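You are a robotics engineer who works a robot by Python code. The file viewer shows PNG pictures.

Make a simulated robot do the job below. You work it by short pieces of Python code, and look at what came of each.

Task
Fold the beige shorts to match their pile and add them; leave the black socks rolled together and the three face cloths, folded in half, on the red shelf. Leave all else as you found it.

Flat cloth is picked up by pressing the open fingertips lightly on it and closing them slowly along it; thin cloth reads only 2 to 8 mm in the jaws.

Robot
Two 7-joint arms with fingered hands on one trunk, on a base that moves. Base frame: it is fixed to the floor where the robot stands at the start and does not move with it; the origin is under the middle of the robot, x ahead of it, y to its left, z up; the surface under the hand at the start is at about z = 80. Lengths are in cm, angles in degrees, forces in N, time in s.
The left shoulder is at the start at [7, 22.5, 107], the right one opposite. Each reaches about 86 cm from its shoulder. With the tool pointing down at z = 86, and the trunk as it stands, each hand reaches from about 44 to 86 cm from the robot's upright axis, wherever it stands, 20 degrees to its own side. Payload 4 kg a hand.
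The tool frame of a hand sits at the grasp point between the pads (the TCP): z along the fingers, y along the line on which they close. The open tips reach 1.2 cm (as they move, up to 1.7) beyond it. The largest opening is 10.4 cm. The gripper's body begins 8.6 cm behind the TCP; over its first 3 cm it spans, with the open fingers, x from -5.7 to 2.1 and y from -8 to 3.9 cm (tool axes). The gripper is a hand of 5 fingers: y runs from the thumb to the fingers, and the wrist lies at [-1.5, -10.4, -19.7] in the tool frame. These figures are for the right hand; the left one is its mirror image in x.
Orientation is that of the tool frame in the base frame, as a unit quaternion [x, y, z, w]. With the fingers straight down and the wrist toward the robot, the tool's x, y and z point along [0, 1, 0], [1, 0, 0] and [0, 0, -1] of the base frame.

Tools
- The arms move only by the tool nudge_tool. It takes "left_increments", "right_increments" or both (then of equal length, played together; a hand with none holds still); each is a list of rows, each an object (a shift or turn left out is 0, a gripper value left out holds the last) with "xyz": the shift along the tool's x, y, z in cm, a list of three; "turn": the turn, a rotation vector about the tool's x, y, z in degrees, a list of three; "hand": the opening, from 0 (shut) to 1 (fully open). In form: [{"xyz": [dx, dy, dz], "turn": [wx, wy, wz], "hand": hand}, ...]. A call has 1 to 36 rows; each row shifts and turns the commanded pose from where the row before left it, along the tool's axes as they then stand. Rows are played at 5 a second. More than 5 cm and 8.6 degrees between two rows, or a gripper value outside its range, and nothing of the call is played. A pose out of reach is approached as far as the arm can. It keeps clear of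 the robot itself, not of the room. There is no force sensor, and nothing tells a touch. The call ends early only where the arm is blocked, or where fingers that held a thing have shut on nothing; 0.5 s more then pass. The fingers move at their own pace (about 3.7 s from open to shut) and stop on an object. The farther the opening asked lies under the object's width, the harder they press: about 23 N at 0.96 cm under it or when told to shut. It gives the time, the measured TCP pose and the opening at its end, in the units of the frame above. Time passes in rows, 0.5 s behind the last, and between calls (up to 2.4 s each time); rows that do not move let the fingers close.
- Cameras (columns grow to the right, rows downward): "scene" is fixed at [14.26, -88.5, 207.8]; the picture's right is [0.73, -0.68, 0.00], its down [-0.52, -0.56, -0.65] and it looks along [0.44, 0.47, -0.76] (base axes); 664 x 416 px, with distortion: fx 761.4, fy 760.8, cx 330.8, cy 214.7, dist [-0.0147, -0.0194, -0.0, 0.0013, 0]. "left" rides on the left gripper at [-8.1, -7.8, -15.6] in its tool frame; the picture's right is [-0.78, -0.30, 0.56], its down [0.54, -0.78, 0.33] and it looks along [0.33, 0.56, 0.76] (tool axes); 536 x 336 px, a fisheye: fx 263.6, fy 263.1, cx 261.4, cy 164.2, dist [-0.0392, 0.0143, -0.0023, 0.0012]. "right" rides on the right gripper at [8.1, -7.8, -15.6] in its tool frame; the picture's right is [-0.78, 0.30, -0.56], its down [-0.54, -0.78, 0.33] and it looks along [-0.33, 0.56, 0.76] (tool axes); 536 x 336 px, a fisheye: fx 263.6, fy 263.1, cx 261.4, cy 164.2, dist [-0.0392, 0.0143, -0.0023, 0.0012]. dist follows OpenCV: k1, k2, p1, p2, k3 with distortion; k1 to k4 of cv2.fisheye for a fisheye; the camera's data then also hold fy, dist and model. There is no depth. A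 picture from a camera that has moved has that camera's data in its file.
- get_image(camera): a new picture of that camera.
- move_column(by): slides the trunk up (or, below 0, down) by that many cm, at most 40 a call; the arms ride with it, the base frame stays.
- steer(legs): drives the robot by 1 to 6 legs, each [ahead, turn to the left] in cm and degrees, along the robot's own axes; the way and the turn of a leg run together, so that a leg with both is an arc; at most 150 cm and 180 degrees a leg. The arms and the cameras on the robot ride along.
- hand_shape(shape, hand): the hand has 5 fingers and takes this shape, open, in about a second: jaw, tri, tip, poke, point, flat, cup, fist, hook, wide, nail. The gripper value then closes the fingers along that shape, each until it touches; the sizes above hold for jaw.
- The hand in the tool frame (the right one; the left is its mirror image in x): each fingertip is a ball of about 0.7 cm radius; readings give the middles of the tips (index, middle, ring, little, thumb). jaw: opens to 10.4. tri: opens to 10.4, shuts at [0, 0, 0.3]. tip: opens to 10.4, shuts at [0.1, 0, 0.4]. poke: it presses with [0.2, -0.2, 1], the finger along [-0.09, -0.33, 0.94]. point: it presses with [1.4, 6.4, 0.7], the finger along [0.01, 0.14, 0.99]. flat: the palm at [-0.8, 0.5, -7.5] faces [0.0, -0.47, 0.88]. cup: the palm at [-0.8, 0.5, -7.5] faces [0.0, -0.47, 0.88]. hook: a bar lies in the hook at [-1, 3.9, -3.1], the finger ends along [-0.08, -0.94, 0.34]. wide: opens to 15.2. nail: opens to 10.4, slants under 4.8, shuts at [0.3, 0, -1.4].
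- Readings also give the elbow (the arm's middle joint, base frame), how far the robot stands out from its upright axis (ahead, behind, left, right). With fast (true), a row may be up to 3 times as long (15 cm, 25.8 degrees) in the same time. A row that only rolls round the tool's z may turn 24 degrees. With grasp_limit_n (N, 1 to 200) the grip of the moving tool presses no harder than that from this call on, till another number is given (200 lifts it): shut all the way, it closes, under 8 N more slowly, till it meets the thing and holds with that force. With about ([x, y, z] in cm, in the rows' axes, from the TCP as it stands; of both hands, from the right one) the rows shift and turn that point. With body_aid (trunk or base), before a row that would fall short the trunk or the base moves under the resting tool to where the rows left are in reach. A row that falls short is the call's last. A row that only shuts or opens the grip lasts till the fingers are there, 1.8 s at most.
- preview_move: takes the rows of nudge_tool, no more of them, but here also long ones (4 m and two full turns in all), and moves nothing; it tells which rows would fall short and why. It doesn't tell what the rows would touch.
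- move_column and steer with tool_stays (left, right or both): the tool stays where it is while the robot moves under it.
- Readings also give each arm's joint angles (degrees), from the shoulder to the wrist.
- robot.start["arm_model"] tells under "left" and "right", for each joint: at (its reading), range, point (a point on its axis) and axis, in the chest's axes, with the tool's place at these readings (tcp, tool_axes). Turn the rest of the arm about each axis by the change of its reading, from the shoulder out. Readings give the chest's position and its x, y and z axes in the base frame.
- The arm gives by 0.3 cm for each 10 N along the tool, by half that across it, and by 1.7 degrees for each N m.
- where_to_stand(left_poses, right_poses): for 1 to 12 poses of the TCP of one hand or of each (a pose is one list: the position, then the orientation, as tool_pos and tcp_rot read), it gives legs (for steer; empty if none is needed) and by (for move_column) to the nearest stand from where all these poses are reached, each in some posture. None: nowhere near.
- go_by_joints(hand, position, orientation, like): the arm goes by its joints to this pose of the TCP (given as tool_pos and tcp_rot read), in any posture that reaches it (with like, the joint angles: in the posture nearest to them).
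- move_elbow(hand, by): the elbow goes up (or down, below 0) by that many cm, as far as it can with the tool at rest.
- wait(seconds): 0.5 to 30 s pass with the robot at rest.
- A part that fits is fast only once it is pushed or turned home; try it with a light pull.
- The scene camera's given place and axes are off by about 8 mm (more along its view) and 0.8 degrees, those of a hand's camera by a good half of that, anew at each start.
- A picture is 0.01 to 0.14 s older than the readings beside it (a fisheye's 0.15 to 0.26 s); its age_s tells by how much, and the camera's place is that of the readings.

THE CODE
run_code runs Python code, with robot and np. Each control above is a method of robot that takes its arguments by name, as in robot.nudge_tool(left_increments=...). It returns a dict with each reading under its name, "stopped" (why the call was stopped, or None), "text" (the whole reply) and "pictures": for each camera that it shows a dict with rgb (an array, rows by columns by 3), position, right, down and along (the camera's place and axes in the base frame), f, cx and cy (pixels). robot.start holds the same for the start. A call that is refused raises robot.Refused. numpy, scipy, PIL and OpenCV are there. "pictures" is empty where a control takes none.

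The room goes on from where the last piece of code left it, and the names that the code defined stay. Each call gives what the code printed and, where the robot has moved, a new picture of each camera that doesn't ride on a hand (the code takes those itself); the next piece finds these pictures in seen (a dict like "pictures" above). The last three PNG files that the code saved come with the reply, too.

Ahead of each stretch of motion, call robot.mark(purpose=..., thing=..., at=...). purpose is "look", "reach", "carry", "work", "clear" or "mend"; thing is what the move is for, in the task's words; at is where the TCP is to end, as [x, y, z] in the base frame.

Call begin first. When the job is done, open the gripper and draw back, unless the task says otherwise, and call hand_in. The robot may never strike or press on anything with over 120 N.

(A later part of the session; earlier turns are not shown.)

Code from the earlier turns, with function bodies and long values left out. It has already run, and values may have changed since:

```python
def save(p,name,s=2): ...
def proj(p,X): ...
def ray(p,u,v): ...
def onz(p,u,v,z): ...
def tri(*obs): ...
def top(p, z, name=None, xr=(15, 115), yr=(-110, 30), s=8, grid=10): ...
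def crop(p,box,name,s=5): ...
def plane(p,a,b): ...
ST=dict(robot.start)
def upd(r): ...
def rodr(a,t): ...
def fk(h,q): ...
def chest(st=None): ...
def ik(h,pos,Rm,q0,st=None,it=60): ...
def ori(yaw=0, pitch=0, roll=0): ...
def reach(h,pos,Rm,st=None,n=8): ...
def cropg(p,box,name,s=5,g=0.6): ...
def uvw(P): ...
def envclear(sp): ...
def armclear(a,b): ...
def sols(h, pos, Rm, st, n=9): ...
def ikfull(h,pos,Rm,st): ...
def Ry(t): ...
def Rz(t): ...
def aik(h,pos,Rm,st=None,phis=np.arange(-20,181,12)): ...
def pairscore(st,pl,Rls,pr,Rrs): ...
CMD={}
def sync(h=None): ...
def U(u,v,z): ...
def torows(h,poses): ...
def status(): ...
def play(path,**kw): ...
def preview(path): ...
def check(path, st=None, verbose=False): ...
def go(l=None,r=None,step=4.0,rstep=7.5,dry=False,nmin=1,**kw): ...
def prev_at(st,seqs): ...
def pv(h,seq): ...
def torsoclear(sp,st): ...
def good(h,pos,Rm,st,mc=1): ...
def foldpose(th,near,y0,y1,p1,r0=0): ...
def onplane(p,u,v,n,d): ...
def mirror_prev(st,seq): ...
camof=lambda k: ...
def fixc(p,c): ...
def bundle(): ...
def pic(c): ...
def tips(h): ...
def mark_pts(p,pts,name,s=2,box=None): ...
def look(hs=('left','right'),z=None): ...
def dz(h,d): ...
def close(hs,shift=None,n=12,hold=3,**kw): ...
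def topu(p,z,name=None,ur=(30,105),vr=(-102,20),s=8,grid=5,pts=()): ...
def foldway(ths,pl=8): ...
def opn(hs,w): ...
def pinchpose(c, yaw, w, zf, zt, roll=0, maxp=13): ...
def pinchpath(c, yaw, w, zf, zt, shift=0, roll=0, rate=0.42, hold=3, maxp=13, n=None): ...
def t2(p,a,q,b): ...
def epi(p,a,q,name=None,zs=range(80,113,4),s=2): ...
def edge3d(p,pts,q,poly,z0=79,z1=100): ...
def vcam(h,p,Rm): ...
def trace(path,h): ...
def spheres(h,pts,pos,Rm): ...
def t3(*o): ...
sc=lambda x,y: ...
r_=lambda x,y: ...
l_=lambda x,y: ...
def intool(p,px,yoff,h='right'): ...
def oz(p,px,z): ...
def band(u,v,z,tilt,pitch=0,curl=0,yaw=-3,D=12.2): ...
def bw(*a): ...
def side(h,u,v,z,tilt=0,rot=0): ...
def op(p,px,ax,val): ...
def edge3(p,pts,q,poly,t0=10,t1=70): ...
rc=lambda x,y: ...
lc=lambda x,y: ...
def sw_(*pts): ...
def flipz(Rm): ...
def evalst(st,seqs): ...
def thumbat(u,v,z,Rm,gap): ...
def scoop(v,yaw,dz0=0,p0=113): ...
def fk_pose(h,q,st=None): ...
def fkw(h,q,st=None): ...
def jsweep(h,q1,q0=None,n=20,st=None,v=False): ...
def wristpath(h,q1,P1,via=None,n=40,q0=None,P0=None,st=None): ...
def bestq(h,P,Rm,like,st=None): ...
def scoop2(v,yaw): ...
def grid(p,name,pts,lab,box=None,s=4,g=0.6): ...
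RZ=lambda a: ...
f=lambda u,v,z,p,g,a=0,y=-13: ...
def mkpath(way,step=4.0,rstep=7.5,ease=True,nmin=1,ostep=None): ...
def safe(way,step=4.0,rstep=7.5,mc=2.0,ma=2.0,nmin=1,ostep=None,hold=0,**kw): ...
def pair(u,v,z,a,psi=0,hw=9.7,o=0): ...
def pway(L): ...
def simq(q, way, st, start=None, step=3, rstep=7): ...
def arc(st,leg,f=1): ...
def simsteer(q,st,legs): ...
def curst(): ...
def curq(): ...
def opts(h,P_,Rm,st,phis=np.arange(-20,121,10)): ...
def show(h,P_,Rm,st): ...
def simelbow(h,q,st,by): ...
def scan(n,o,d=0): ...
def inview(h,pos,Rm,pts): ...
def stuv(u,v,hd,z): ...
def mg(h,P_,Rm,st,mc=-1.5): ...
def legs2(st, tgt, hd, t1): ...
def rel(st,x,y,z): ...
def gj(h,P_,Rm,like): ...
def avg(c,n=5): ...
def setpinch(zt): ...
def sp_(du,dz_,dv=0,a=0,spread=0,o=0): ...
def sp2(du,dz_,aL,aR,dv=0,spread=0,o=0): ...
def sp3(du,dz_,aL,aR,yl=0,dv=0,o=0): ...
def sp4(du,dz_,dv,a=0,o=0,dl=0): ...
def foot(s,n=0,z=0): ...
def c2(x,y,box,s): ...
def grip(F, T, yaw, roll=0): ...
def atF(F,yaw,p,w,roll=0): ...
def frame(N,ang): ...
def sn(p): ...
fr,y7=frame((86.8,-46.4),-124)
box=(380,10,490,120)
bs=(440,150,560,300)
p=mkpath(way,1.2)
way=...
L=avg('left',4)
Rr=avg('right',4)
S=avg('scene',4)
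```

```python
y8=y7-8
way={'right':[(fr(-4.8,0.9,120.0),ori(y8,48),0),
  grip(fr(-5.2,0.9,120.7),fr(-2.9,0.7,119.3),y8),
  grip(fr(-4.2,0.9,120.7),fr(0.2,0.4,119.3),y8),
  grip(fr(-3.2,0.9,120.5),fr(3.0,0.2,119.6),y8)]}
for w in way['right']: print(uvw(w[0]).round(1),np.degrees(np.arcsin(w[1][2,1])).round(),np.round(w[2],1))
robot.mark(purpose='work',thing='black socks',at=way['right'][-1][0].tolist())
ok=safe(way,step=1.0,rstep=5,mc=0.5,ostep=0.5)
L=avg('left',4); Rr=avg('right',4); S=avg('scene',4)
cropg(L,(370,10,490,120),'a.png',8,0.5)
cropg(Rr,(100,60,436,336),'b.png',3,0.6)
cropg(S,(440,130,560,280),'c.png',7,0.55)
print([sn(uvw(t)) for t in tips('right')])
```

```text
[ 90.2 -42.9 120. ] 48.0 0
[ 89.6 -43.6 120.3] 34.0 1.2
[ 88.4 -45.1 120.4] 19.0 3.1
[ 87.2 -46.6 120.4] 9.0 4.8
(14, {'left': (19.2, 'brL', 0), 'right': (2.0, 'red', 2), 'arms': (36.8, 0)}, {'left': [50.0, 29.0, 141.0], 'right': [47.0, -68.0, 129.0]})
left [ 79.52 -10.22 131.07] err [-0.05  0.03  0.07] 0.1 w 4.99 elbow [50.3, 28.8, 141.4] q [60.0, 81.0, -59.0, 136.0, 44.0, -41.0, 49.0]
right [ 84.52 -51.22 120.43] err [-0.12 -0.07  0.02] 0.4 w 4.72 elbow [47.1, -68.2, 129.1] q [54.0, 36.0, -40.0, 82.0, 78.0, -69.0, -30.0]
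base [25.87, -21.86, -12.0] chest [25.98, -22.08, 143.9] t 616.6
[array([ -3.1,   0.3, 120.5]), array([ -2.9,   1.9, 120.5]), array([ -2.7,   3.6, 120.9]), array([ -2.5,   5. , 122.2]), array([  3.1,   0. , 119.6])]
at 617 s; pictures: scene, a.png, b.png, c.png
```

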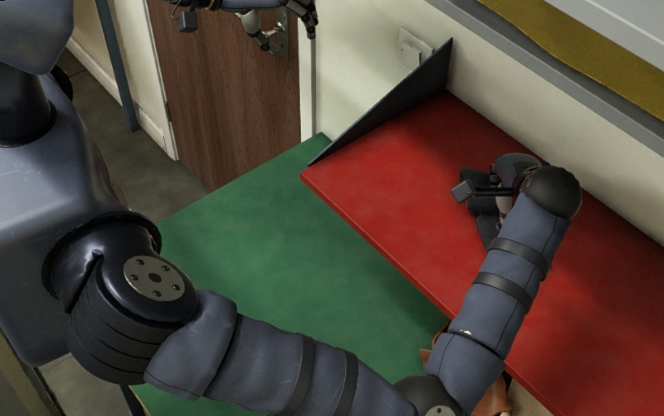

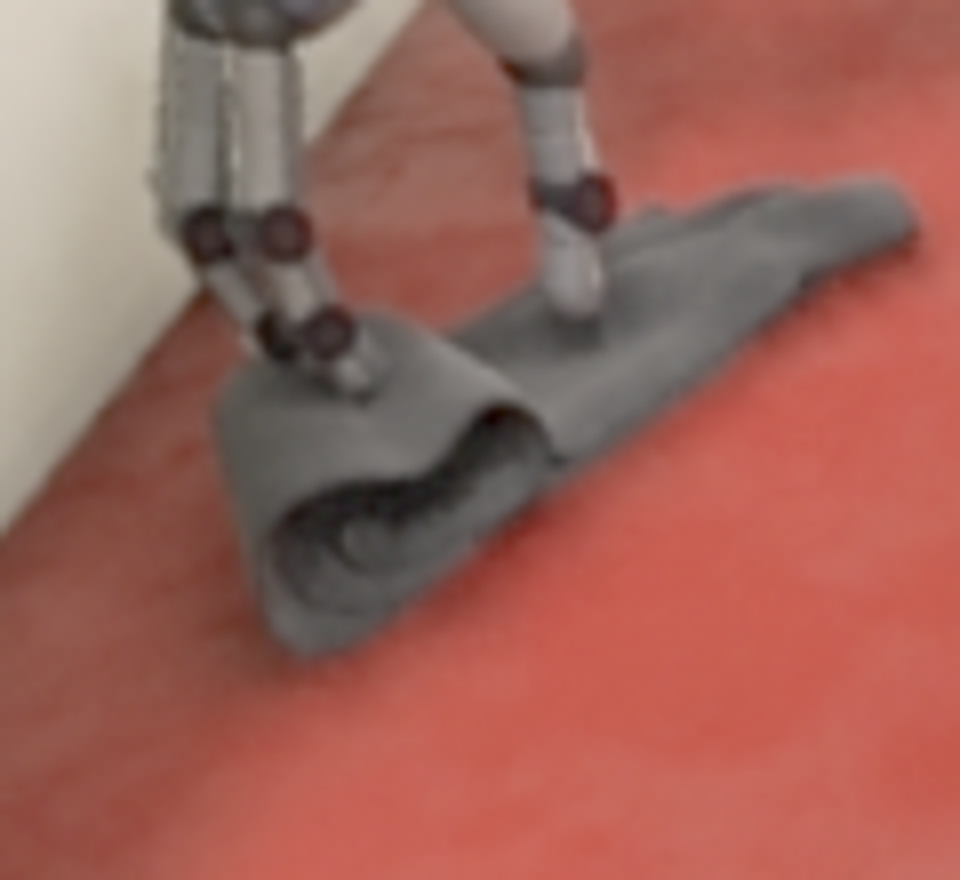

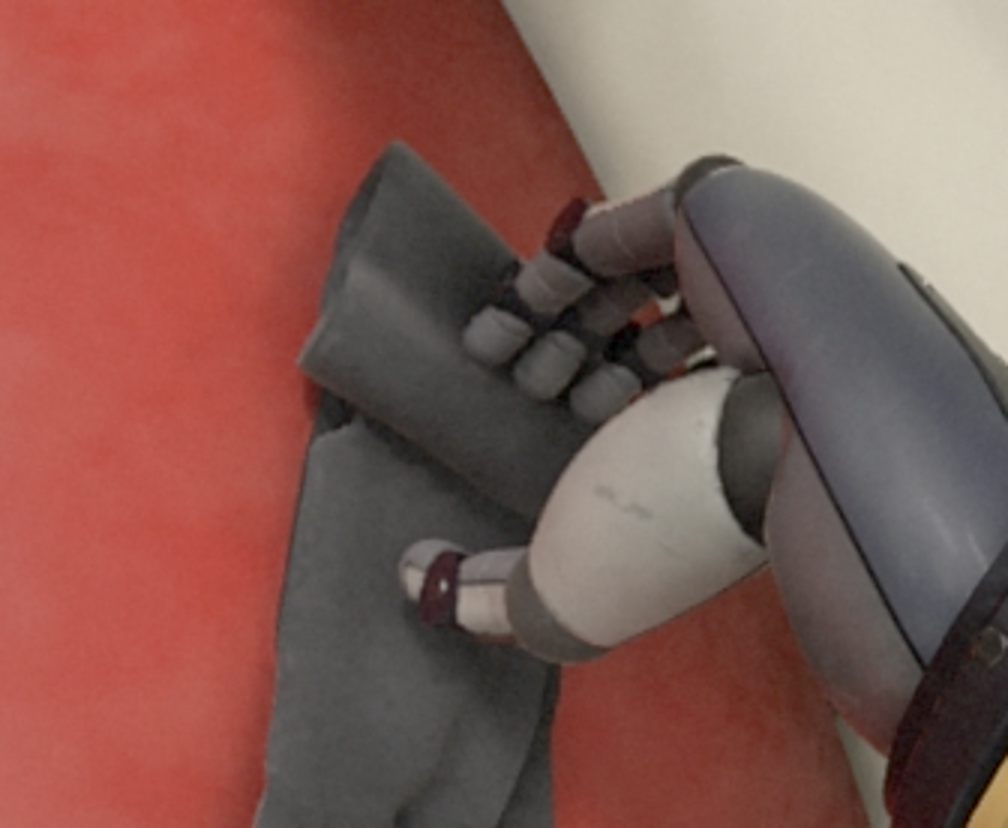

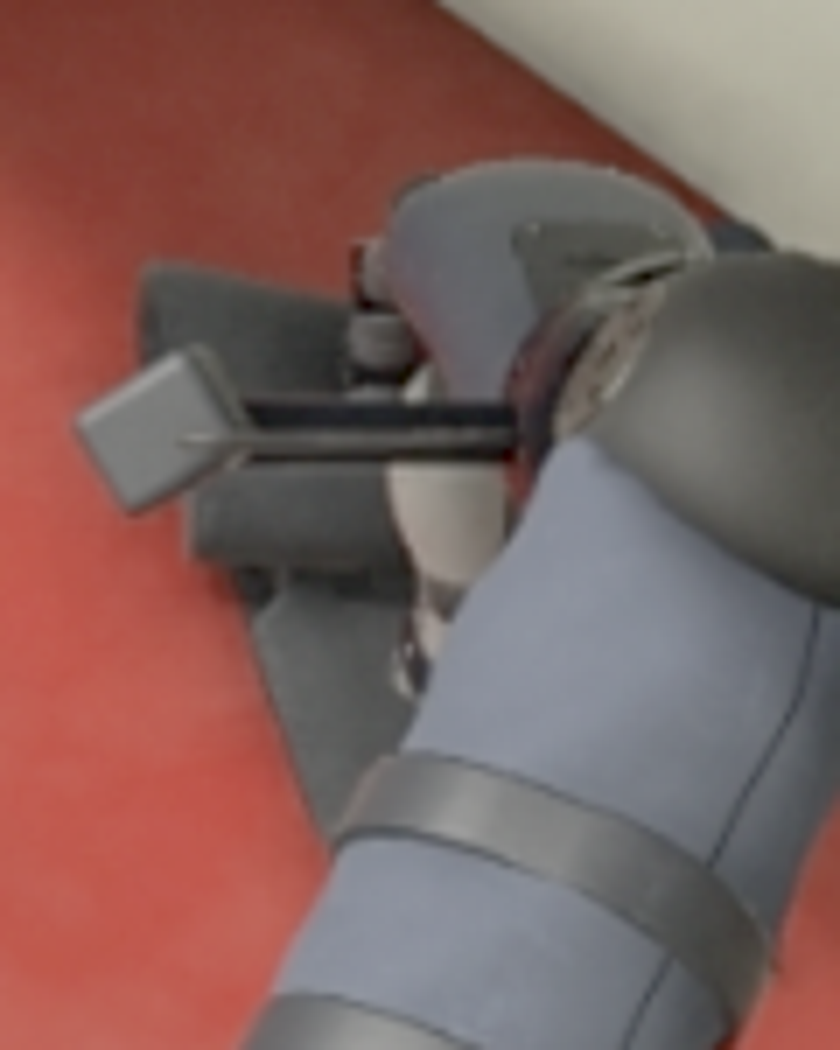

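```python
L0=L
way={'right':[grip(fr(0.0,0.9,120.4),fr(6.4,0.2,120.4),y8+2)]}
robot.mark(purpose='work',thing='black socks',at=way['right'][-1][0].tolist())
ok=safe(way,step=0.8,rstep=5,mc=0.5,ostep=0.5)
L=avg('left',4); Rr=avg('right',4); S=avg('scene',4)
cropg(L,(370,10,490,120),'a.png',8,0.5)
cropg(Rr,(100,60,436,336),'b.png',3,0.6)
print([sn(uvw(t)) for t in tips('right')])
```

```text
(6, {'left': (19.2, 'brL', 0), 'right': (6.5, 'red', 0), 'arms': (38.6, 0)}, {'left': [50.0, 29.0, 141.0], 'right': [48.0, -69.0, 131.0]})
left [ 79.51 -10.23 131.08] err [-0.06  0.02  0.08] 0.1 w 4.99 elbow [50.3, 28.8, 141.4] q [60.0, 81.0, -59.0, 136.0, 44.0, -41.0, 49.0]
right [ 82.68 -53.87 120.74] err [-0.08 -0.05 -0.02] 0.2 w 4.88 elbow [47.4, -69.0, 130.8] q [58.0, 38.0, -42.0, 81.0, 78.0, -76.0, -30.0]
base [25.87, -21.86, -12.0] chest [25.97, -22.09, 143.9] t 618.1
[array([-1.000e-01,  3.000e-01,  1.204e+02]), array([  0.2,   2. , 120.3]), array([  0.4,   3.7, 120.8]), array([  0.3,   5. , 122. ]), array([  6.4,   0.2, 120.4])]
at 619 s; pictures: scene, a.png, b.png
```

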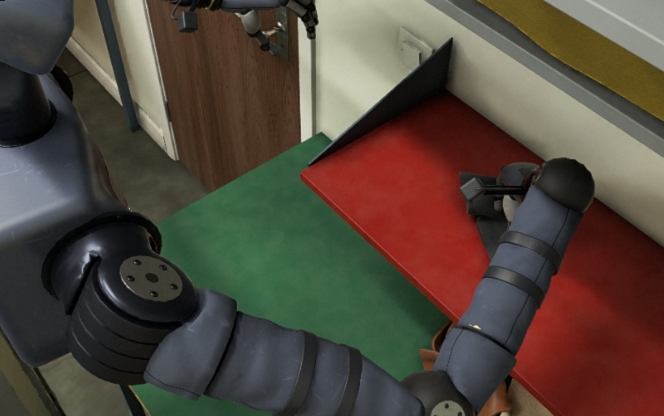

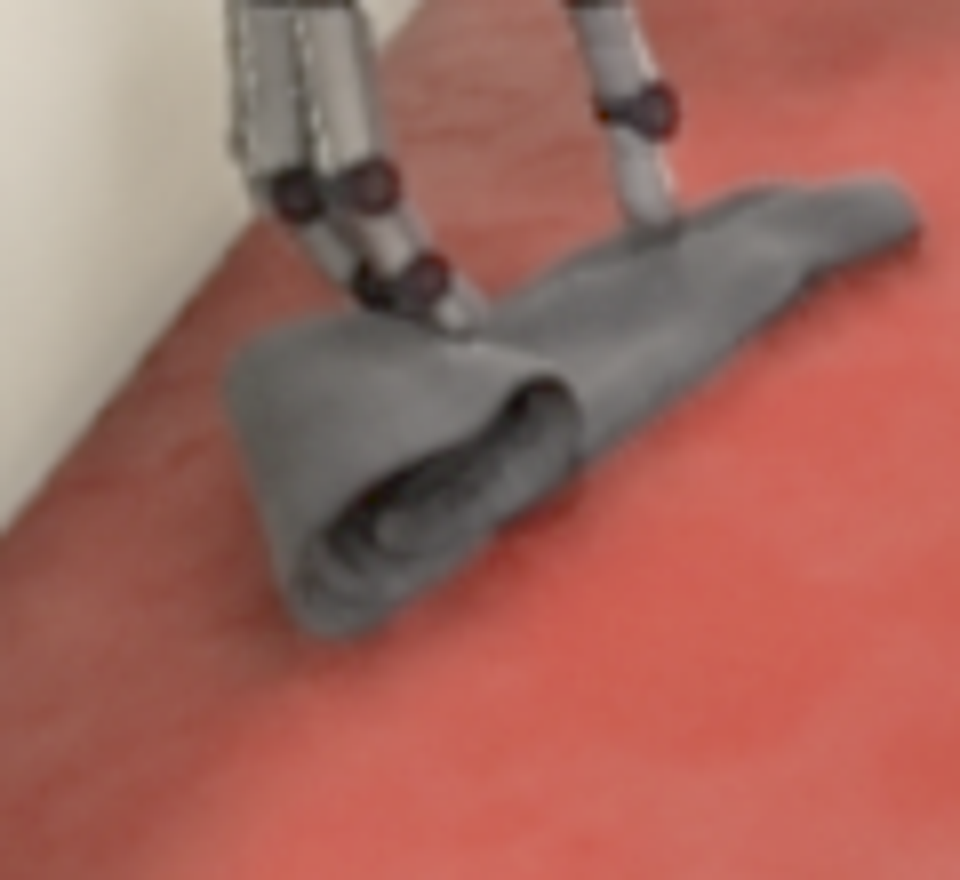

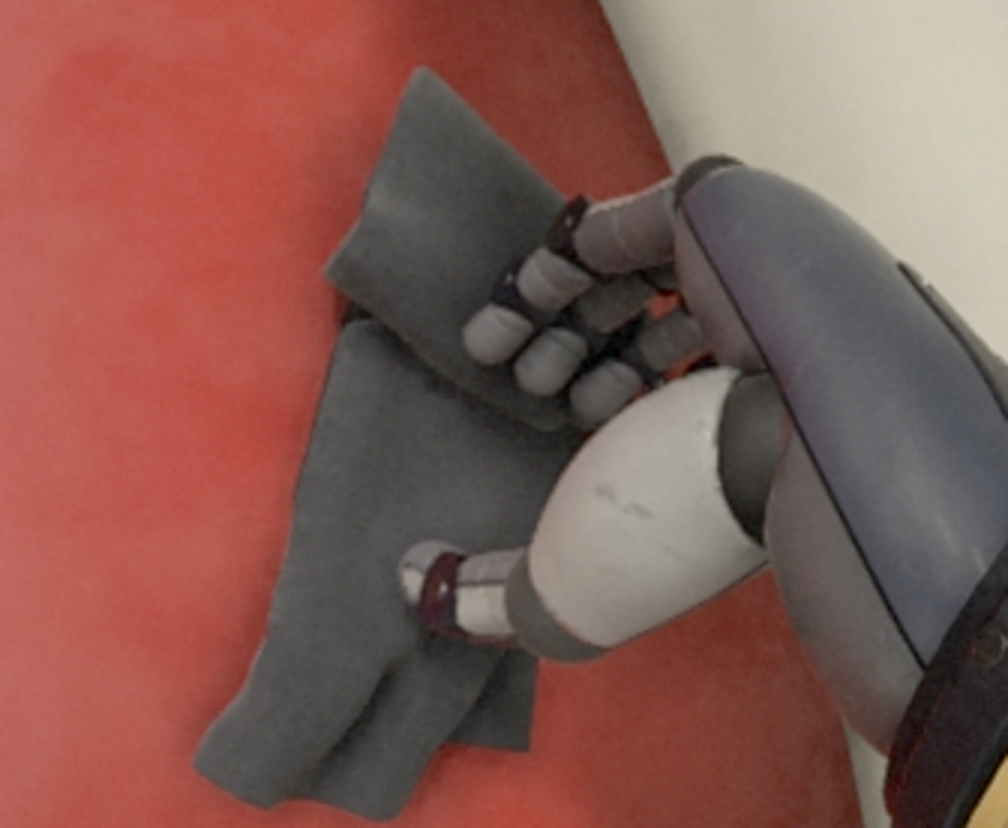

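```python
def palm(P,yaw,pitch=28):
    Rm=ori(yaw,pitch); return (np.array(P)-Rm@np.array([-0.8,0.5,-7.5]),Rm)
st=curst()
for yw in (20,30,40,50):
    way={'right':[(*palm(fr(-3,1,126),yw),None),(*palm(fr(-3,1,119.4),yw),None),(*palm(fr(22,1,119.4),yw),None)]}
    p=mkpath(way,3); print(yw,check(p),preview(p)[:150].replace('\n',' '))
    q=np.array(ST['right_joint angles'])
    for P,Rm,_ in p['right']: q,e,pts=ik('right',P,Rm,q,None)
    print(q.round(),e,np.round(pts))
print(robot.start['arm_model']['right'] if False else [j['range'] for j in robot.start['arm_model']['right']['joints']] if 'joints' in robot.start['arm_model']['right'] else robot.start['arm_model']['right'].keys())
```

```text
20 (17, {'left': (19.2, 'brL', 0), 'right': (-2.0, 'red', 7), 'arms': (31.8, 5)}, {'left': [50.0, 29.0, 141.0], 'right': [27.0, -76.0, 131.0]}) every row is in reach right fingertips at the last pose, as now bent (base frame): [[76.9, -65.8, 113.8], [77.5, -67.4, 113.8], [77.9, -69.1, 114.1], 
[ 14.  67. -29.  96. 107. -21. -45.] 0.010770585578911375 [[ 30. -39. 144.]
 [ 28. -46. 144.]
 [ 27. -55. 140.]
 [ 27. -76. 131.]
 [ 37. -77. 129.]
 [ 58. -75. 125.]
 [ 62. -73. 123.]]
30 (17, {'left': (19.2, 'brL', 0), 'right': (-2.0, 'red', 7), 'arms': (34.3, 4)}, {'left': [50.0, 29.0, 141.0], 'right': [28.0, -74.0, 127.0]}) every row is in reach right fingertips at the last pose, as now bent (base frame): [[76.2, -65.0, 113.8], [77.1, -66.4, 113.8], [77.8, -68.0, 114.2], 
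[ 12.  58. -15.  90. 109. -41. -59.] 0.0008924929656564787 [[ 30. -39. 144.]
 [ 28. -46. 144.]
 [ 28. -54. 139.]
 [ 28. -74. 127.]
 [ 38. -76. 125.]
 [ 59. -77. 125.]
 [ 63. -75. 123.]]
40 (16, {'left': (19.2, 'brL', 0), 'right': (-2.0, 'red', 6), 'arms': (36.1, 3)}, {'left': [50.0, 29.0, 141.0], 'right': [30.0, -73.0, 125.0]}) every row is in reach right fingertips at the last pose, as now bent (base frame): [[75.4, -64.2, 113.7], [76.5, -65.5, 113.7], [77.5, -67.0, 114.1], 
[ 16.  53. -12.  83. 111. -56. -68.] 0.00040912503525358877 [[ 30. -39. 144.]
 [ 28. -46. 144.]
 [ 28. -54. 138.]
 [ 30. -73. 125.]
 [ 40. -76. 124.]
 [ 60. -80. 125.]
 [ 64. -76. 123.]]
50 (16, {'left': (19.2, 'brL', 0), 'right': (-2.0, 'red', 6), 'arms': (35.8, 3)}, {'left': [50.0, 29.0, 141.0], 'right': [33.0, -72.0, 125.0]}) every row is in reach right fingertips at the last pose, as now bent (base frame): [[74.5, -63.7, 113.8], [75.8, -64.7, 113.8], [77.0, -66.0, 114.1], 
[ 22.  50. -14.  76. 113. -68. -76.] 0.027530956993865846 [[ 30. -39. 144.]
 [ 28. -46. 144.]
 [ 29. -53. 138.]
 [ 33. -72. 125.]
 [ 42. -76. 124.]
 [ 62. -81. 125.]
 [ 66. -78. 123.]]
dict_keys(['at', 'range', 'point', 'axis', 'slides', 'tcp', 'tool_axes'])
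at 619 s; pictures: scene
```

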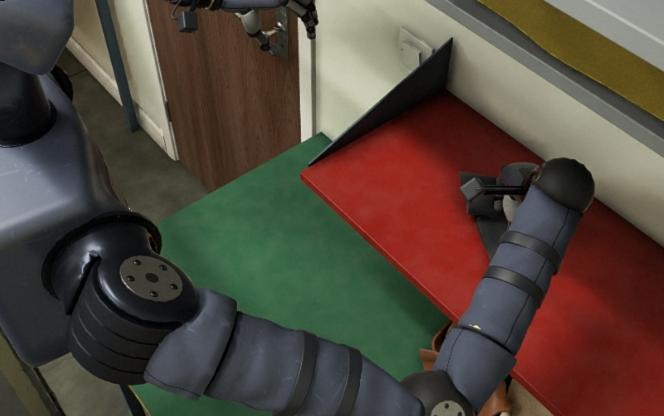

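```python
yp=46
P1,R1=palm(fr(-3,1.2,131),yp)
robot.mark(purpose='reach',thing='black socks',at=palm(fr(-3,1.2,119.6),yp)[0].tolist())
ok=safe({'right':[(fr(2.5,0.6,123.2),ori(y8+2,4),None),(P1,R1,6.5)]},step=2.5,rstep=7,mc=0.5,ostep=0.6)
if ok:
    r=upd(robot.hand_shape(shape='flat',hand='right')); sync(); print(r['text'][:1500])
    print([sn(uvw(t)) for t in tips('right')]); print(CMD['right'])
L=avg('left',4); Rr=avg('right',4); S=avg('scene',4)
cropg(L,(330,0,510,130),'a.png',6,0.5)
cropg(Rr,(60,0,476,336),'b.png',2,0.6)
```

```text
(7, {'left': (19.2, 'brL', 0), 'right': (7.6, 'red', 0), 'arms': (35.1, 6)}, {'left': [50.0, 29.0, 141.0], 'right': [48.0, -66.0, 127.0]})
left [ 79.52 -10.24 131.08] err [-0.05  0.01  0.08] 0.1 w 4.99 elbow [50.4, 28.8, 141.41] q [60.0, 81.0, -59.0, 136.0, 44.0, -41.0, 49.0]
right [ 88.45 -46.56 124.18] err [-0.09 -0.05  0.04] 0.3 w 6.47 elbow [47.8, -66.0, 126.8] q [51.0, 31.0, -34.0, 81.0, 86.0, -56.0, -38.0]
base [25.87, -21.86, -12.0] chest [25.98, -22.1, 143.9] t 620.4
time_s: 621.4
left_tool_pos: [79.52, -10.21, 131.07]
left_tcp_rot: [0.86, 0.448, 0.112, 0.215]
left_gripper_width: 4.99
left_shape: jaw
left_fingertips: [[-0.64, 3.12, 0.41], [1.08, 3.16, 0.39], [2.8, 3.15, 0.05], [4.18, 3.48, -1.23], [0.03, -3.25, 0.32]]
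left_joint angles: [60.2, 81.1, -59.2, 135.6, 44.3, -41.1, 49.3]
left_elbow: [50.3, 28.8, 141.4]
right_tool_pos: [88.44, -46.57, 124.16]
right_tcp_rot: [0.362, 0.901, 0.222, 0.09]
right_gripper_width: 9.59
right_shape: flat
right_fingertips: [[1.18, 9.19, -2.0], [-0.92, 10.37, -1.8], [-3.18, 9.25, -1.82], [-5.29, 7.12, -3.12], [4.66, 5.25, -4.5]]
right_joint angles: [50.5, 31.0, -34.2, 80.6, 85.4, -56.5, -37.8]
right_elbow: [47.8, -66.0, 126.8]
trunk travel left (down, up): [-93.5, 0.5]
robot x, y, heading: [25.87, -21.86, -12.0]
stands out: [74.0, 27.0, 62.0, 46.0]
chest position: [25.99, -22.07, 143.9]
chest axes: [[0.9787, -0.2052, -0.0001], [0.2052, 0.9787, -0.0001], [0.0002, 0.0001, 1.0]]
[array([-13.3,   0.4, 130.2]), array([-14.2,   2.6, 130.6]), array([-13. ,   4.7, 130.1]), array([-10.2,   6.6, 130.2]), array([ -9.1,  -3.6, 130.6])]
[array([ 88.44, -46.57, 124.16]), array([[-0.72177571,  0.6122238 ,  0.32283407],
       [ 0.6921255 ,  0.63942657,  0.33480733],
       [-0.00145167,  0.46509749, -0.88525828]]), np.float64(0.625)]
at 621 s; pictures: scene, a.png, b.png
```

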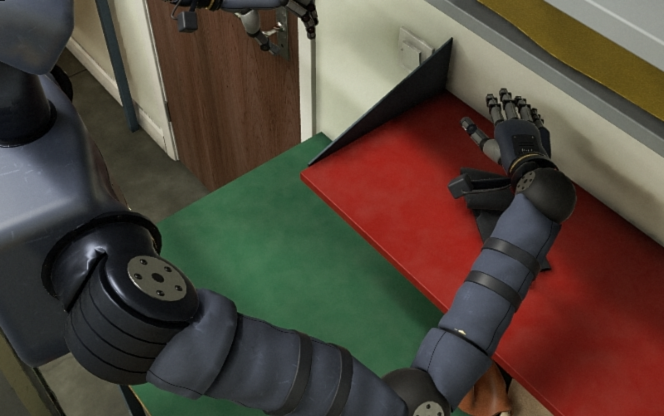

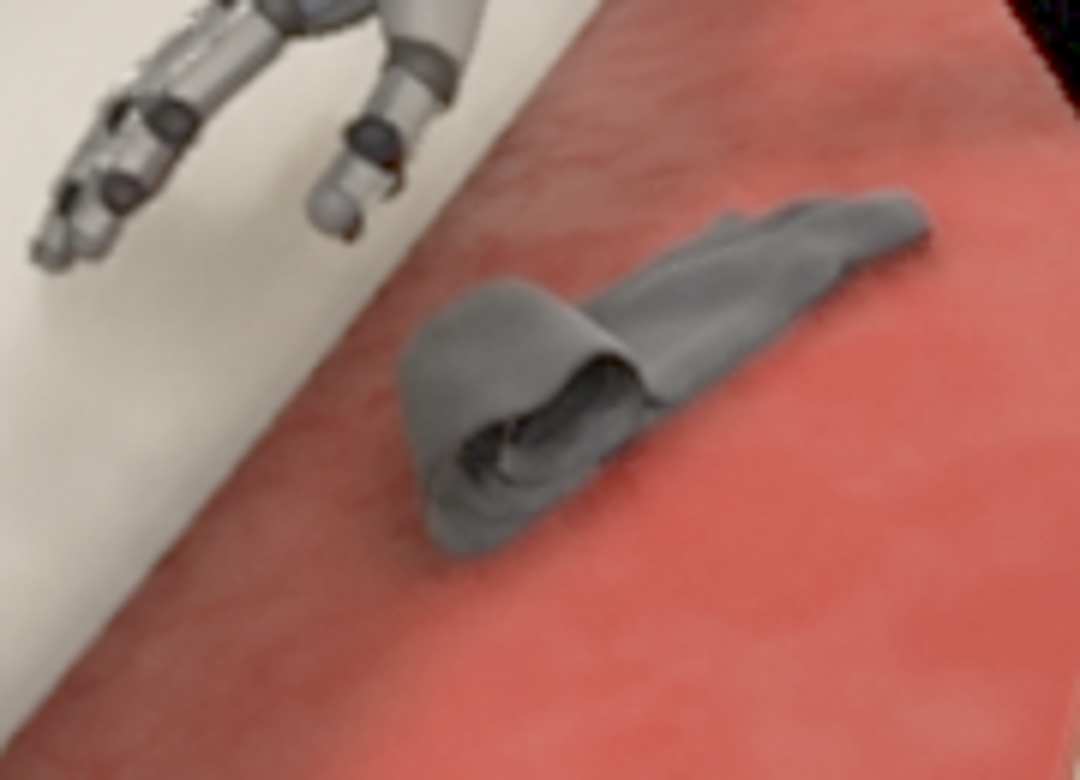

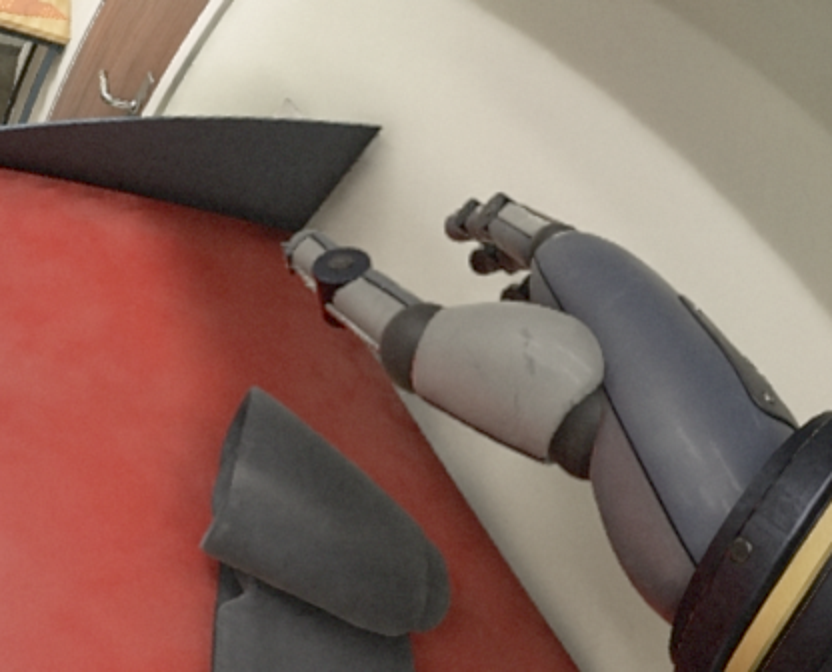

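```python
CMD['right'][2]=1.0
bl=(330,0,510,130); br=(60,0,476,336)
for a,b in [((610,355),(203,545)),((430,500),(252,390))]:
    x=t2(L,c2(*a,bl,6),Rr,c2(*b,br,2)); print(x,sn(x[0]))
for b,z in [((203,545),119.5),((400,632),119.5),((447,590),119),((252,390),118.5),((380,490),119)]:
    print(sn(op(Rr,c2(*b,br,2),2,z)))
P2,R2=palm(fr(-3.0,1.2,119.8),yp,30)
ok=safe({'right':[(P2+np.array([0,0,2.5]),R2,None),(P2,R2,None)]},step=2.0,rstep=5,mc=-9)
L=avg('left',4); Rr=avg('right',4); S=avg('scene',4)
cropg(L,(330,0,510,130),'a.png',6,0.5)
cropg(Rr,(60,0,476,336),'b.png',2,0.6)
print([sn(uvw(t)) for t in tips('right')])
```

```text
(array([ 84.7, -42.8, 120. ]), 0.67) [ -1.8  -3.8 120. ]
(array([ 89.5, -36.7, 119.7]), 0.03) [ -9.6  -3.2 119.7]
[ -1.6  -4.1 119.5]
[ -0.2   4.  119.5]
[ -3.1   7.4 119. ]
[-10.8  -2.8 118.5]
[ -7.6   4.  119. ]
(7, {'left': (19.3, 'brL', 0), 'right': (-2.0, 'red', 6), 'arms': (35.3, 0)}, {'left': [50.0, 29.0, 141.0], 'right': [46.0, -63.0, 122.0]})
left [ 79.5  -10.21 131.08] err [-0.02  0.    0.01] 0.0 w 4.99 elbow [50.3, 28.8, 141.4] q [60.0, 81.0, -59.0, 136.0, 44.0, -41.0, 49.0]
right [ 88.7  -46.31 113.07] err [-0.    0.03  0.02] 0.2 w 0.0 elbow [45.8, -63.1, 122.2] q [41.0, 26.0, -32.0, 72.0, 90.0, -50.0, -56.0]
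base [25.87, -21.86, -12.0] chest [25.96, -22.08, 143.9] t 623.3
[array([-13.5,   0.5, 120. ]), array([-14.4,   2.9, 120.1]), array([-13.3,   5. , 120. ]), array([-10.4,   6.7, 120. ]), array([ -9.4,  -3.2, 120. ])]
at 624 s; pictures: scene, a.png, b.png
```

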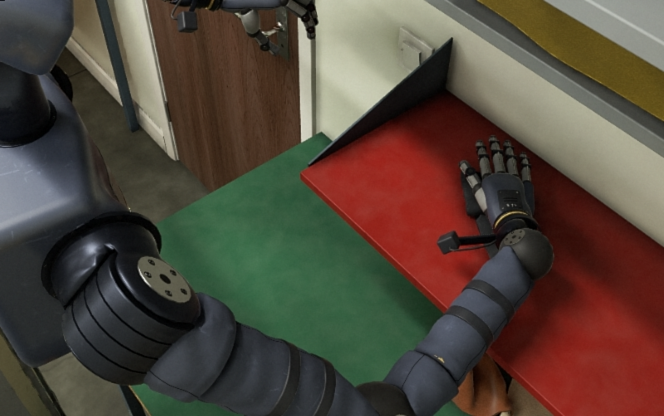

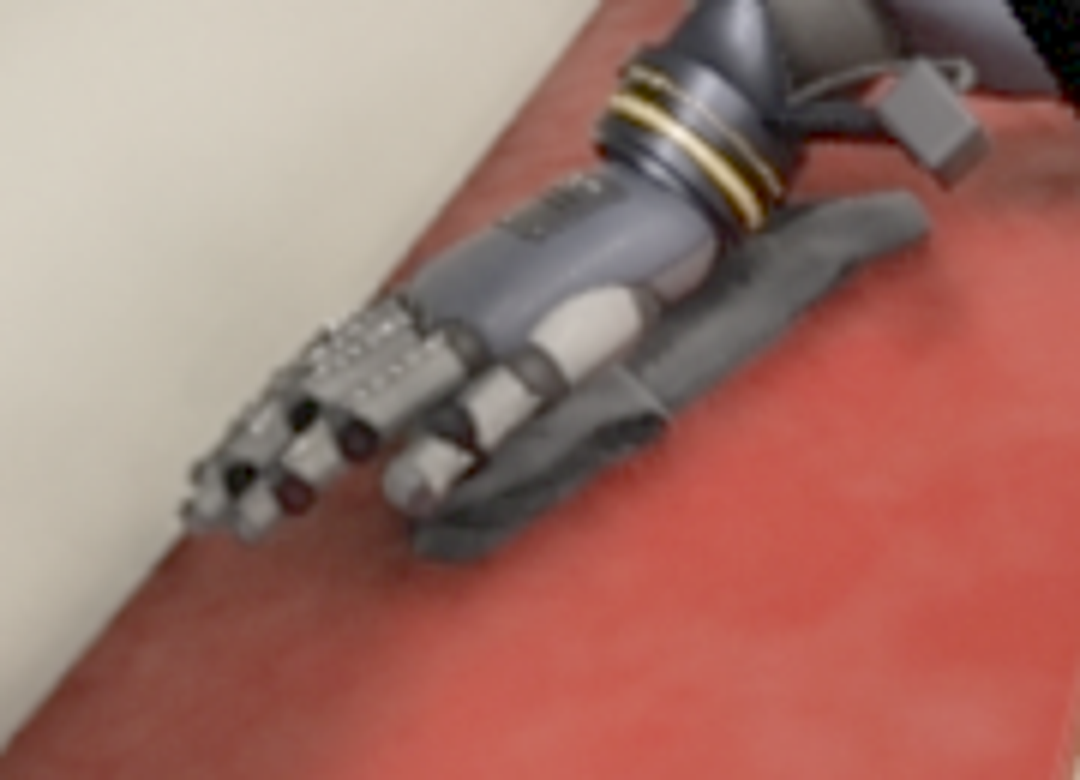

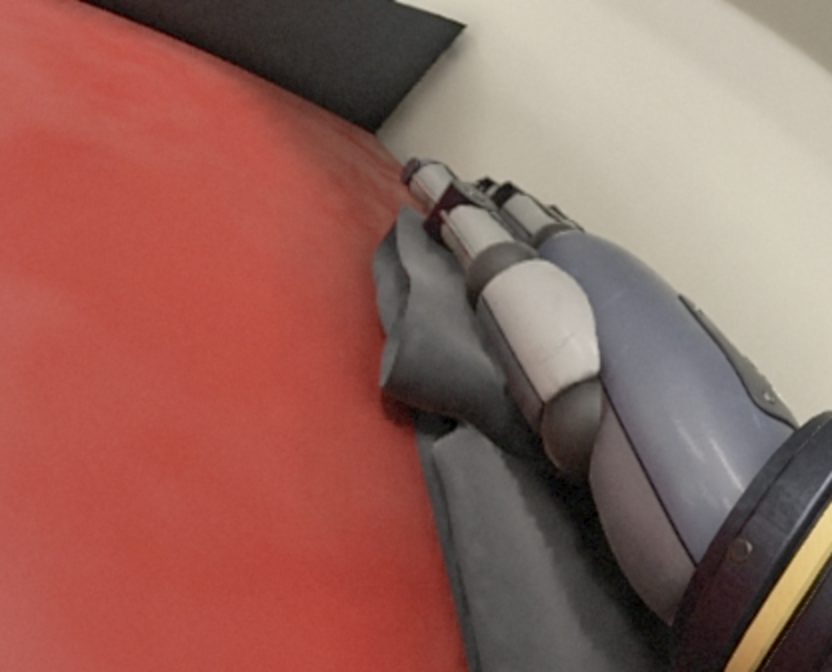

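```python
robot.mark(purpose='work',thing='black socks',at=palm(fr(21,1.2,120.0),yp,30)[0].tolist())
ok=safe({'right':[(*palm(fr(3.0,1.2,120.1),yp,30),None)]},step=1.0,rstep=5,mc=-9)
L=avg('left',4); Rr=avg('right',4); S=avg('scene',4)
cropg(L,(330,0,510,130),'a.png',6,0.5)
cropg(Rr,(60,0,476,336),'b.png',2,0.6)
```

```text
(8, {'left': (19.3, 'brL', 0), 'right': (-2.0, 'red', 0), 'arms': (38.6, 0)}, {'left': [50.0, 29.0, 141.0], 'right': [42.0, -66.0, 122.0]})
left [ 79.52 -10.22 131.07] err [ 0.   -0.01  0.  ] 0.0 w 4.99 elbow [50.3, 28.8, 141.4] q [60.0, 81.0, -59.0, 136.0, 44.0, -41.0, 49.0]
right [ 85.08 -51.09 113.26] err [-0.01  0.04 -0.09] 0.4 w 0.0 elbow [42.1, -66.0, 121.9] q [35.0, 33.0, -27.0, 77.0, 94.0, -53.0, -58.0]
base [25.87, -21.86, -12.0] chest [25.98, -22.09, 143.9] t 625.5
at 627 s; pictures: scene, a.png, b.png
```

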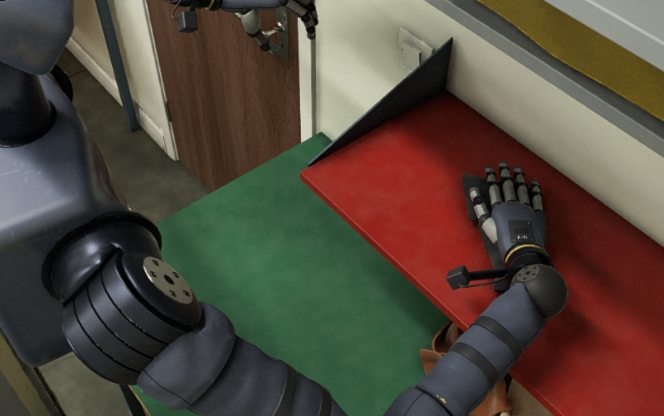

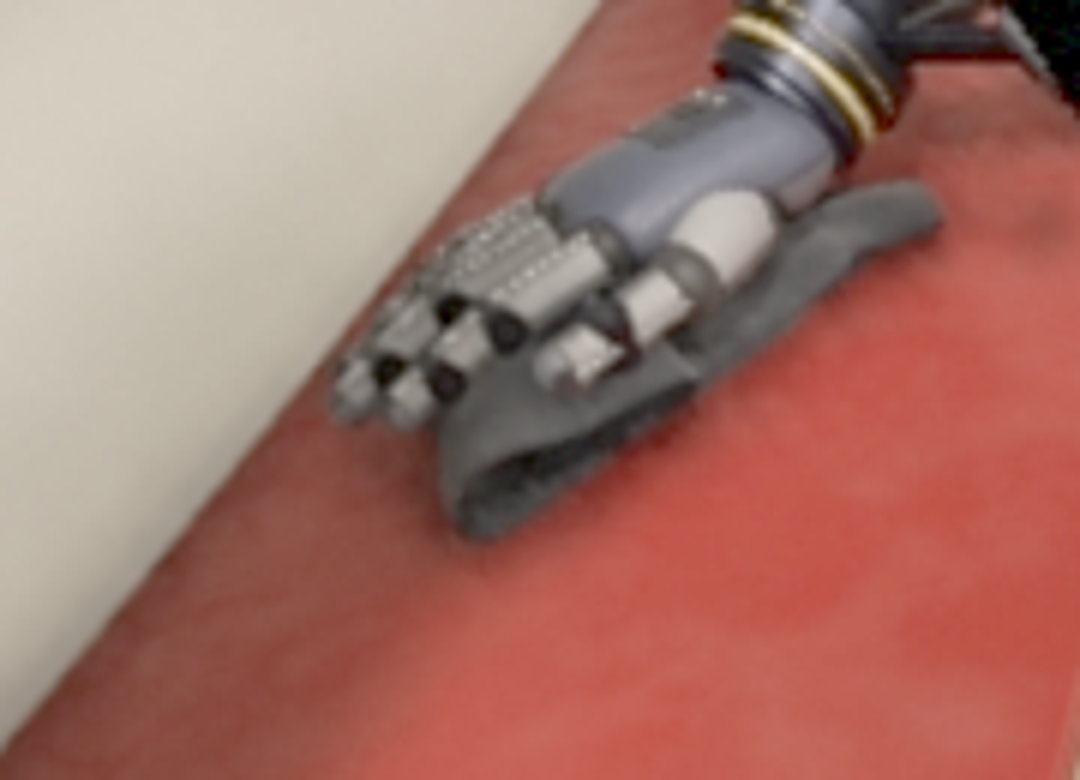

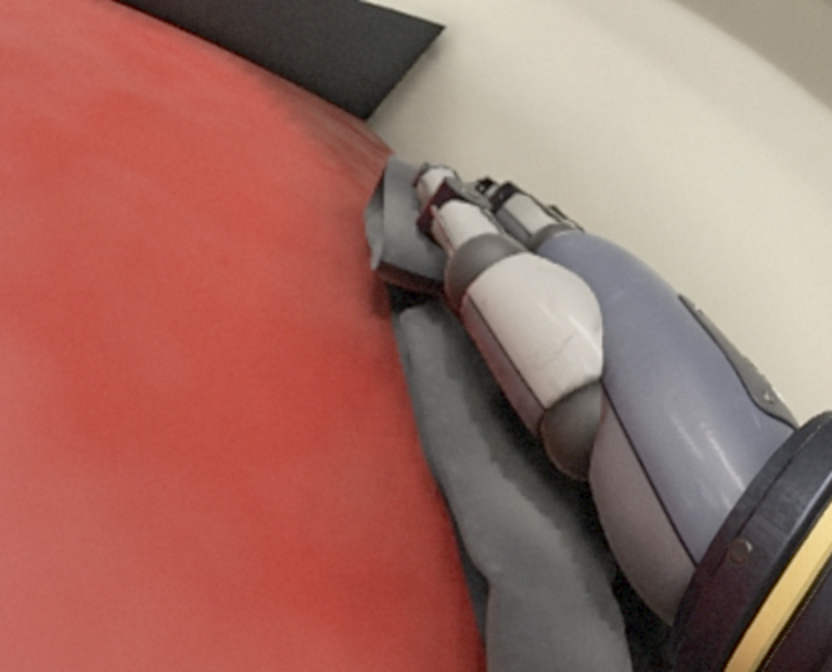

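```python
robot.mark(purpose='mend',thing='black socks',at=fr(-4.5,0.8,124.5).tolist())
P,Rm=CMD['right'][:2]
ok=safe({'right':[(P+np.array([0,0,4.0]),ori(yp,27),None),(fr(-4.5,0.8,124.5),ori(yp,5),None)]},step=2.5,rstep=6,mc=-9)
if ok:
    r=upd(robot.hand_shape(shape='jaw',hand='right')); sync(); CMD['right'][2]=1.0; status()
L=avg('left',4); Rr=avg('right',4); S=avg('scene',4)
cropg(L,(370,10,500,120),'a.png',8,0.5)
cropg(Rr,(100,60,436,336),'b.png',3,0.6)
print([sn(uvw(t)) for t in tips('right')])
```

```text
(7, {'left': (19.3, 'brL', 0), 'right': (-1.4, 'red', 0), 'arms': (34.9, 6)}, {'left': [50.0, 29.0, 141.0], 'right': [52.0, -65.0, 132.0]})
left [ 79.53 -10.21 131.07] err [0.01 0.   0.  ] 0.2 w 4.99 elbow [50.3, 28.8, 141.5] q [60.0, 81.0, -59.0, 136.0, 44.0, -41.0, 49.0]
right [ 87.56 -47.88 124.46] err [ 0.   -0.04 -0.04] 0.4 w 0.0 elbow [52.1, -65.2, 132.4] q [64.0, 28.0, -44.0, 74.0, 76.0, -75.0, -26.0]
base [25.87, -21.86, -12.0] chest [25.99, -22.07, 143.98] t 629.6
left [ 79.52 -10.24 131.08] err [0. 0. 0.] 0.0 w 4.99 elbow [50.3, 28.8, 141.5] q [60.0, 81.0, -59.0, 136.0, 44.0, -41.0, 49.0]
right [ 87.54 -47.94 124.45] err [0. 0. 0.] 0.0 w 9.75 elbow [52.0, -65.3, 132.3] q [64.0, 28.0, -44.0, 75.0, 76.0, -75.0, -26.0]
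base [25.87, -21.86, -12.0] chest [25.98, -22.1, 143.98] t 630.5
[array([-10.5,   1. , 124.8]), array([-10.7,   2.8, 124.8]), array([-10.5,   4.4, 125.2]), array([ -9.7,   6.1, 127.2]), array([  0.7,  -0.7, 123.6])]
at 632 s; pictures: scene, a.png, b.png
```

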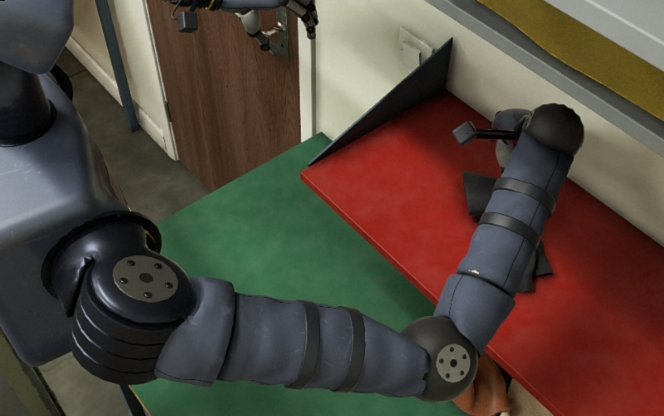

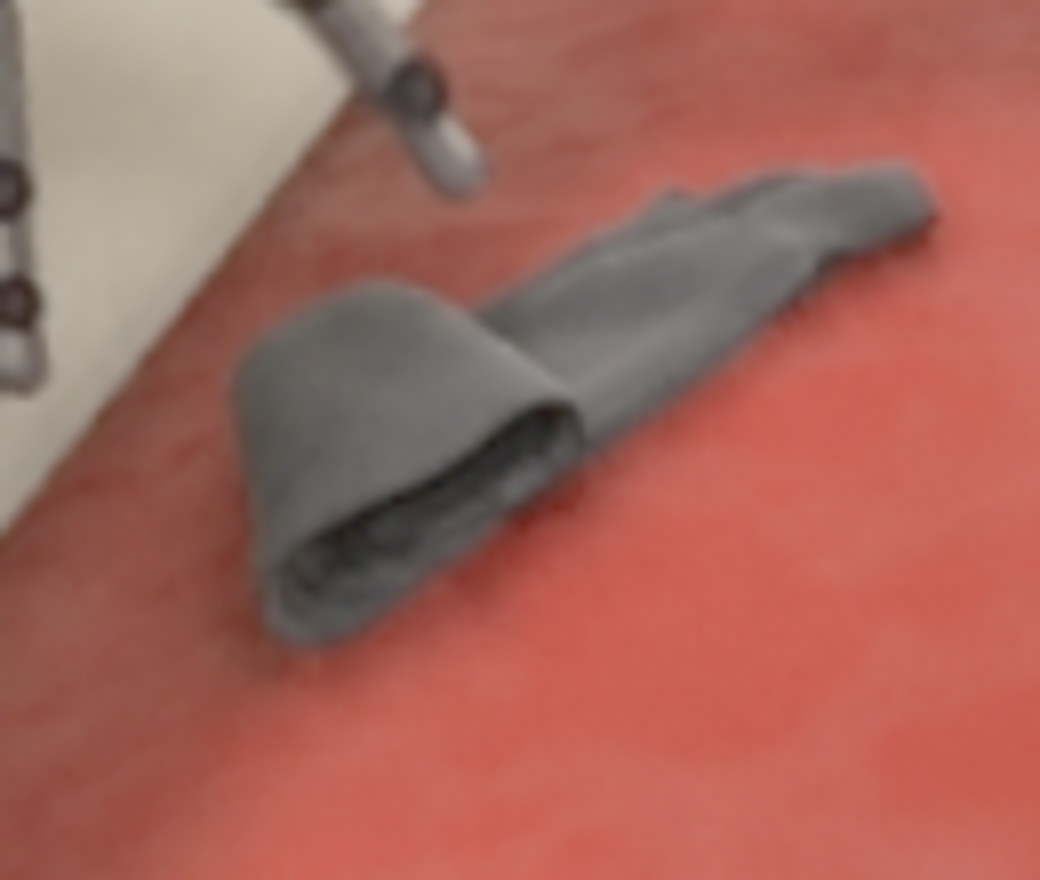

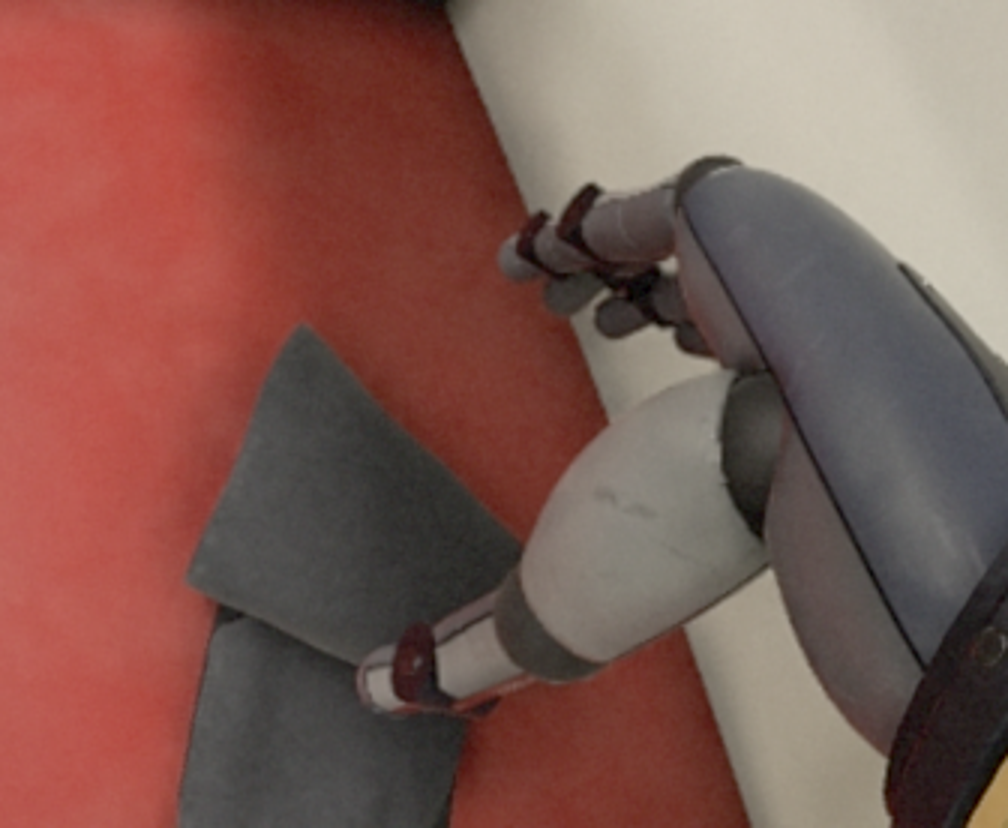

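```python
bl=(370,10,500,120); br=(100,60,436,336)
for a,b in [((572,410),(190,580)),((280,580),(303,325))]:
    x=t2(L,c2(*a,bl,8),Rr,c2(*b,br,3)); print(x,sn(x[0]))
for b,z in [((190,580),118.6),((350,665),119),((303,325),118.5),((400,432),118.6),((515,543),118.7)]:
    print(b,sn(op(Rr,c2(*b,br,3),2,z)))
for a,z in [((240,375),118.6),((385,283),119.8),((935,212),117.2),((900,165),117.5),((678,192),117.2),((310,645),117.0)]:
    print(a,sn(op(L,c2(*a,bl,8),2,z)))
topu(Rr,118.6,'a.png',ur=(76,100),vr=(-60,-32),s=30,pts=[fr(0,0,118.6),fr(-5,0,118.6),fr(5,0,118.6),fr(0,5,118.6)])
```

```text
(array([ 84. , -43.8, 119.1]), 0.12) [ -0.6  -3.8 119.1]
(array([ 89.4, -37.4, 119.4]), 0.09) [ -8.9  -2.9 119.4]
(190, 580) [ -0.6  -3.6 118.6]
(350, 665) [  0.4   1.2 119. ]
(303, 325) [ -9.6  -2.6 118.5]
(400, 432) [ -7.4   1.5 118.6]
(515, 543) [ -5.2   6.4 118.7]
(240, 375) [ -3.4   8.9 118.6]
(385, 283) [  0.7   6.  119.8]
(935, 212) [ 13.3  -2.2 117.2]
(900, 165) [1.460e+01 1.000e-01 1.175e+02]
(678, 192) [ 11.2   6.5 117.2]
(310, 645) [ -8.5  -1.9 117. ]
at 632 s; pictures: a.png
```

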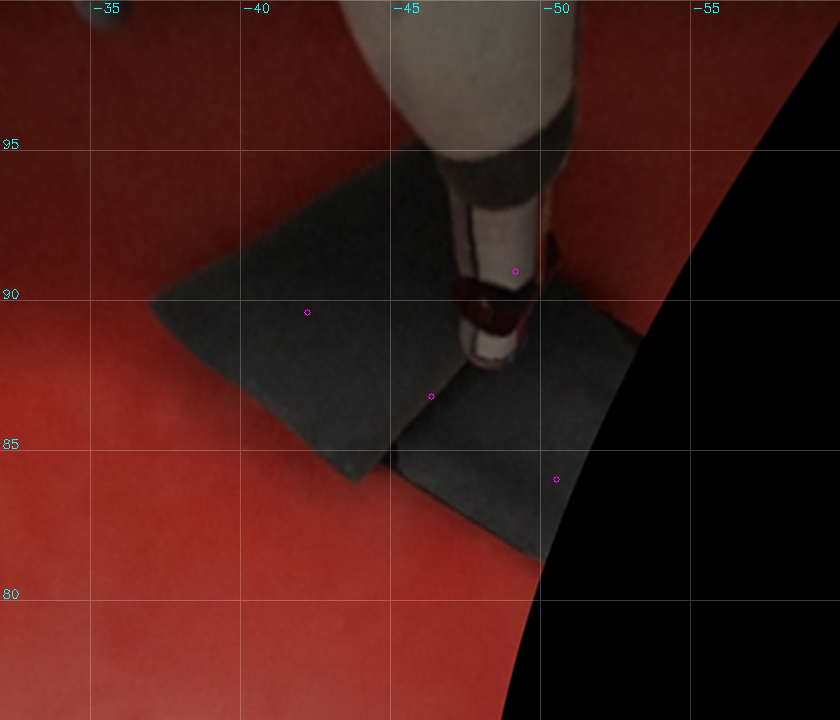

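```python
def scoop(T0,yaw,d0,zt=119.3):
    e=np.array([np.cos(np.radians(yaw)),np.sin(np.radians(yaw)),0]); o=[]
    for d,zf,dz in [(d0,117.65,0),(4.2,117.65,-0.2),(3.2,117.75,-0.3),(2.2,118.3,0),(1.38,118.9,0.25)]:
        T=np.r_[T0[:2],zt+dz]; F=np.r_[(T0+e*d)[:2],zf]; o.append(grip(F,T,yaw))
    return o
ys=39; T0=fr(-3.3,0.9,0); sc=scoop(T0,ys,5.7)
for w in sc: print(sn(uvw(w[0])),np.degrees(np.arcsin(w[1][2,1])).round(),np.round(w[2],1))
robot.mark(purpose='reach',thing='black socks',at=sc[0][0].tolist())
ok=safe({'right':[(sc[0][0]+np.array([0,0,3.2]),sc[0][1],sc[0][2]),sc[0]]},step=1.5,rstep=5,mc=-1,ostep=0.55)
L=avg('left',4); Rr=avg('right',4)
cropg(L,(370,10,500,120),'a.png',8,0.5)
cropg(Rr,(100,60,436,336),'b.png',3,0.6)
print([sn(uvw(t)) for t in tips('right')])
```

```text
[ -6.2   1.6 118.8] -15.0 4.4
[ -5.5   1.4 118.7] -17.0 2.9
[ -5.    1.3 118.7] -19.0 1.9
[ -4.5   1.2 119.1] -21.0 0.9
[ -4.1   1.1 119.5] -20.0 0.0
(15, {'left': (19.3, 'brL', 0), 'right': (3.9, 'red', 14), 'arms': (28.4, 13)}, {'left': [50.0, 29.0, 141.0], 'right': [57.0, -59.0, 135.0]})
left [ 79.51 -10.19 131.08] err [-0.01  0.05  0.  ] 0.0 w 4.99 elbow [50.3, 28.8, 141.5] q [60.0, 81.0, -59.0, 136.0, 44.0, -41.0, 49.0]
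right [ 89.26 -46.89 118.9 ] err [0.02 0.09 0.09] 0.4 w 4.52 elbow [56.8, -59.3, 134.8] q [71.0, 16.0, -55.0, 56.0, 65.0, -82.0, -20.0]
base [25.87, -21.86, -12.0] chest [25.96, -22.05, 143.98] t 636.0
[array([ -9. ,   1.6, 117.7]), array([ -8.6,   3.3, 117.8]), array([ -8.4,   4.8, 118.2]), array([ -8.5,   6.6, 119.3]), array([ -3.3,   0.9, 119.4])]
at 636 s; pictures: scene, a.png, b.png
```

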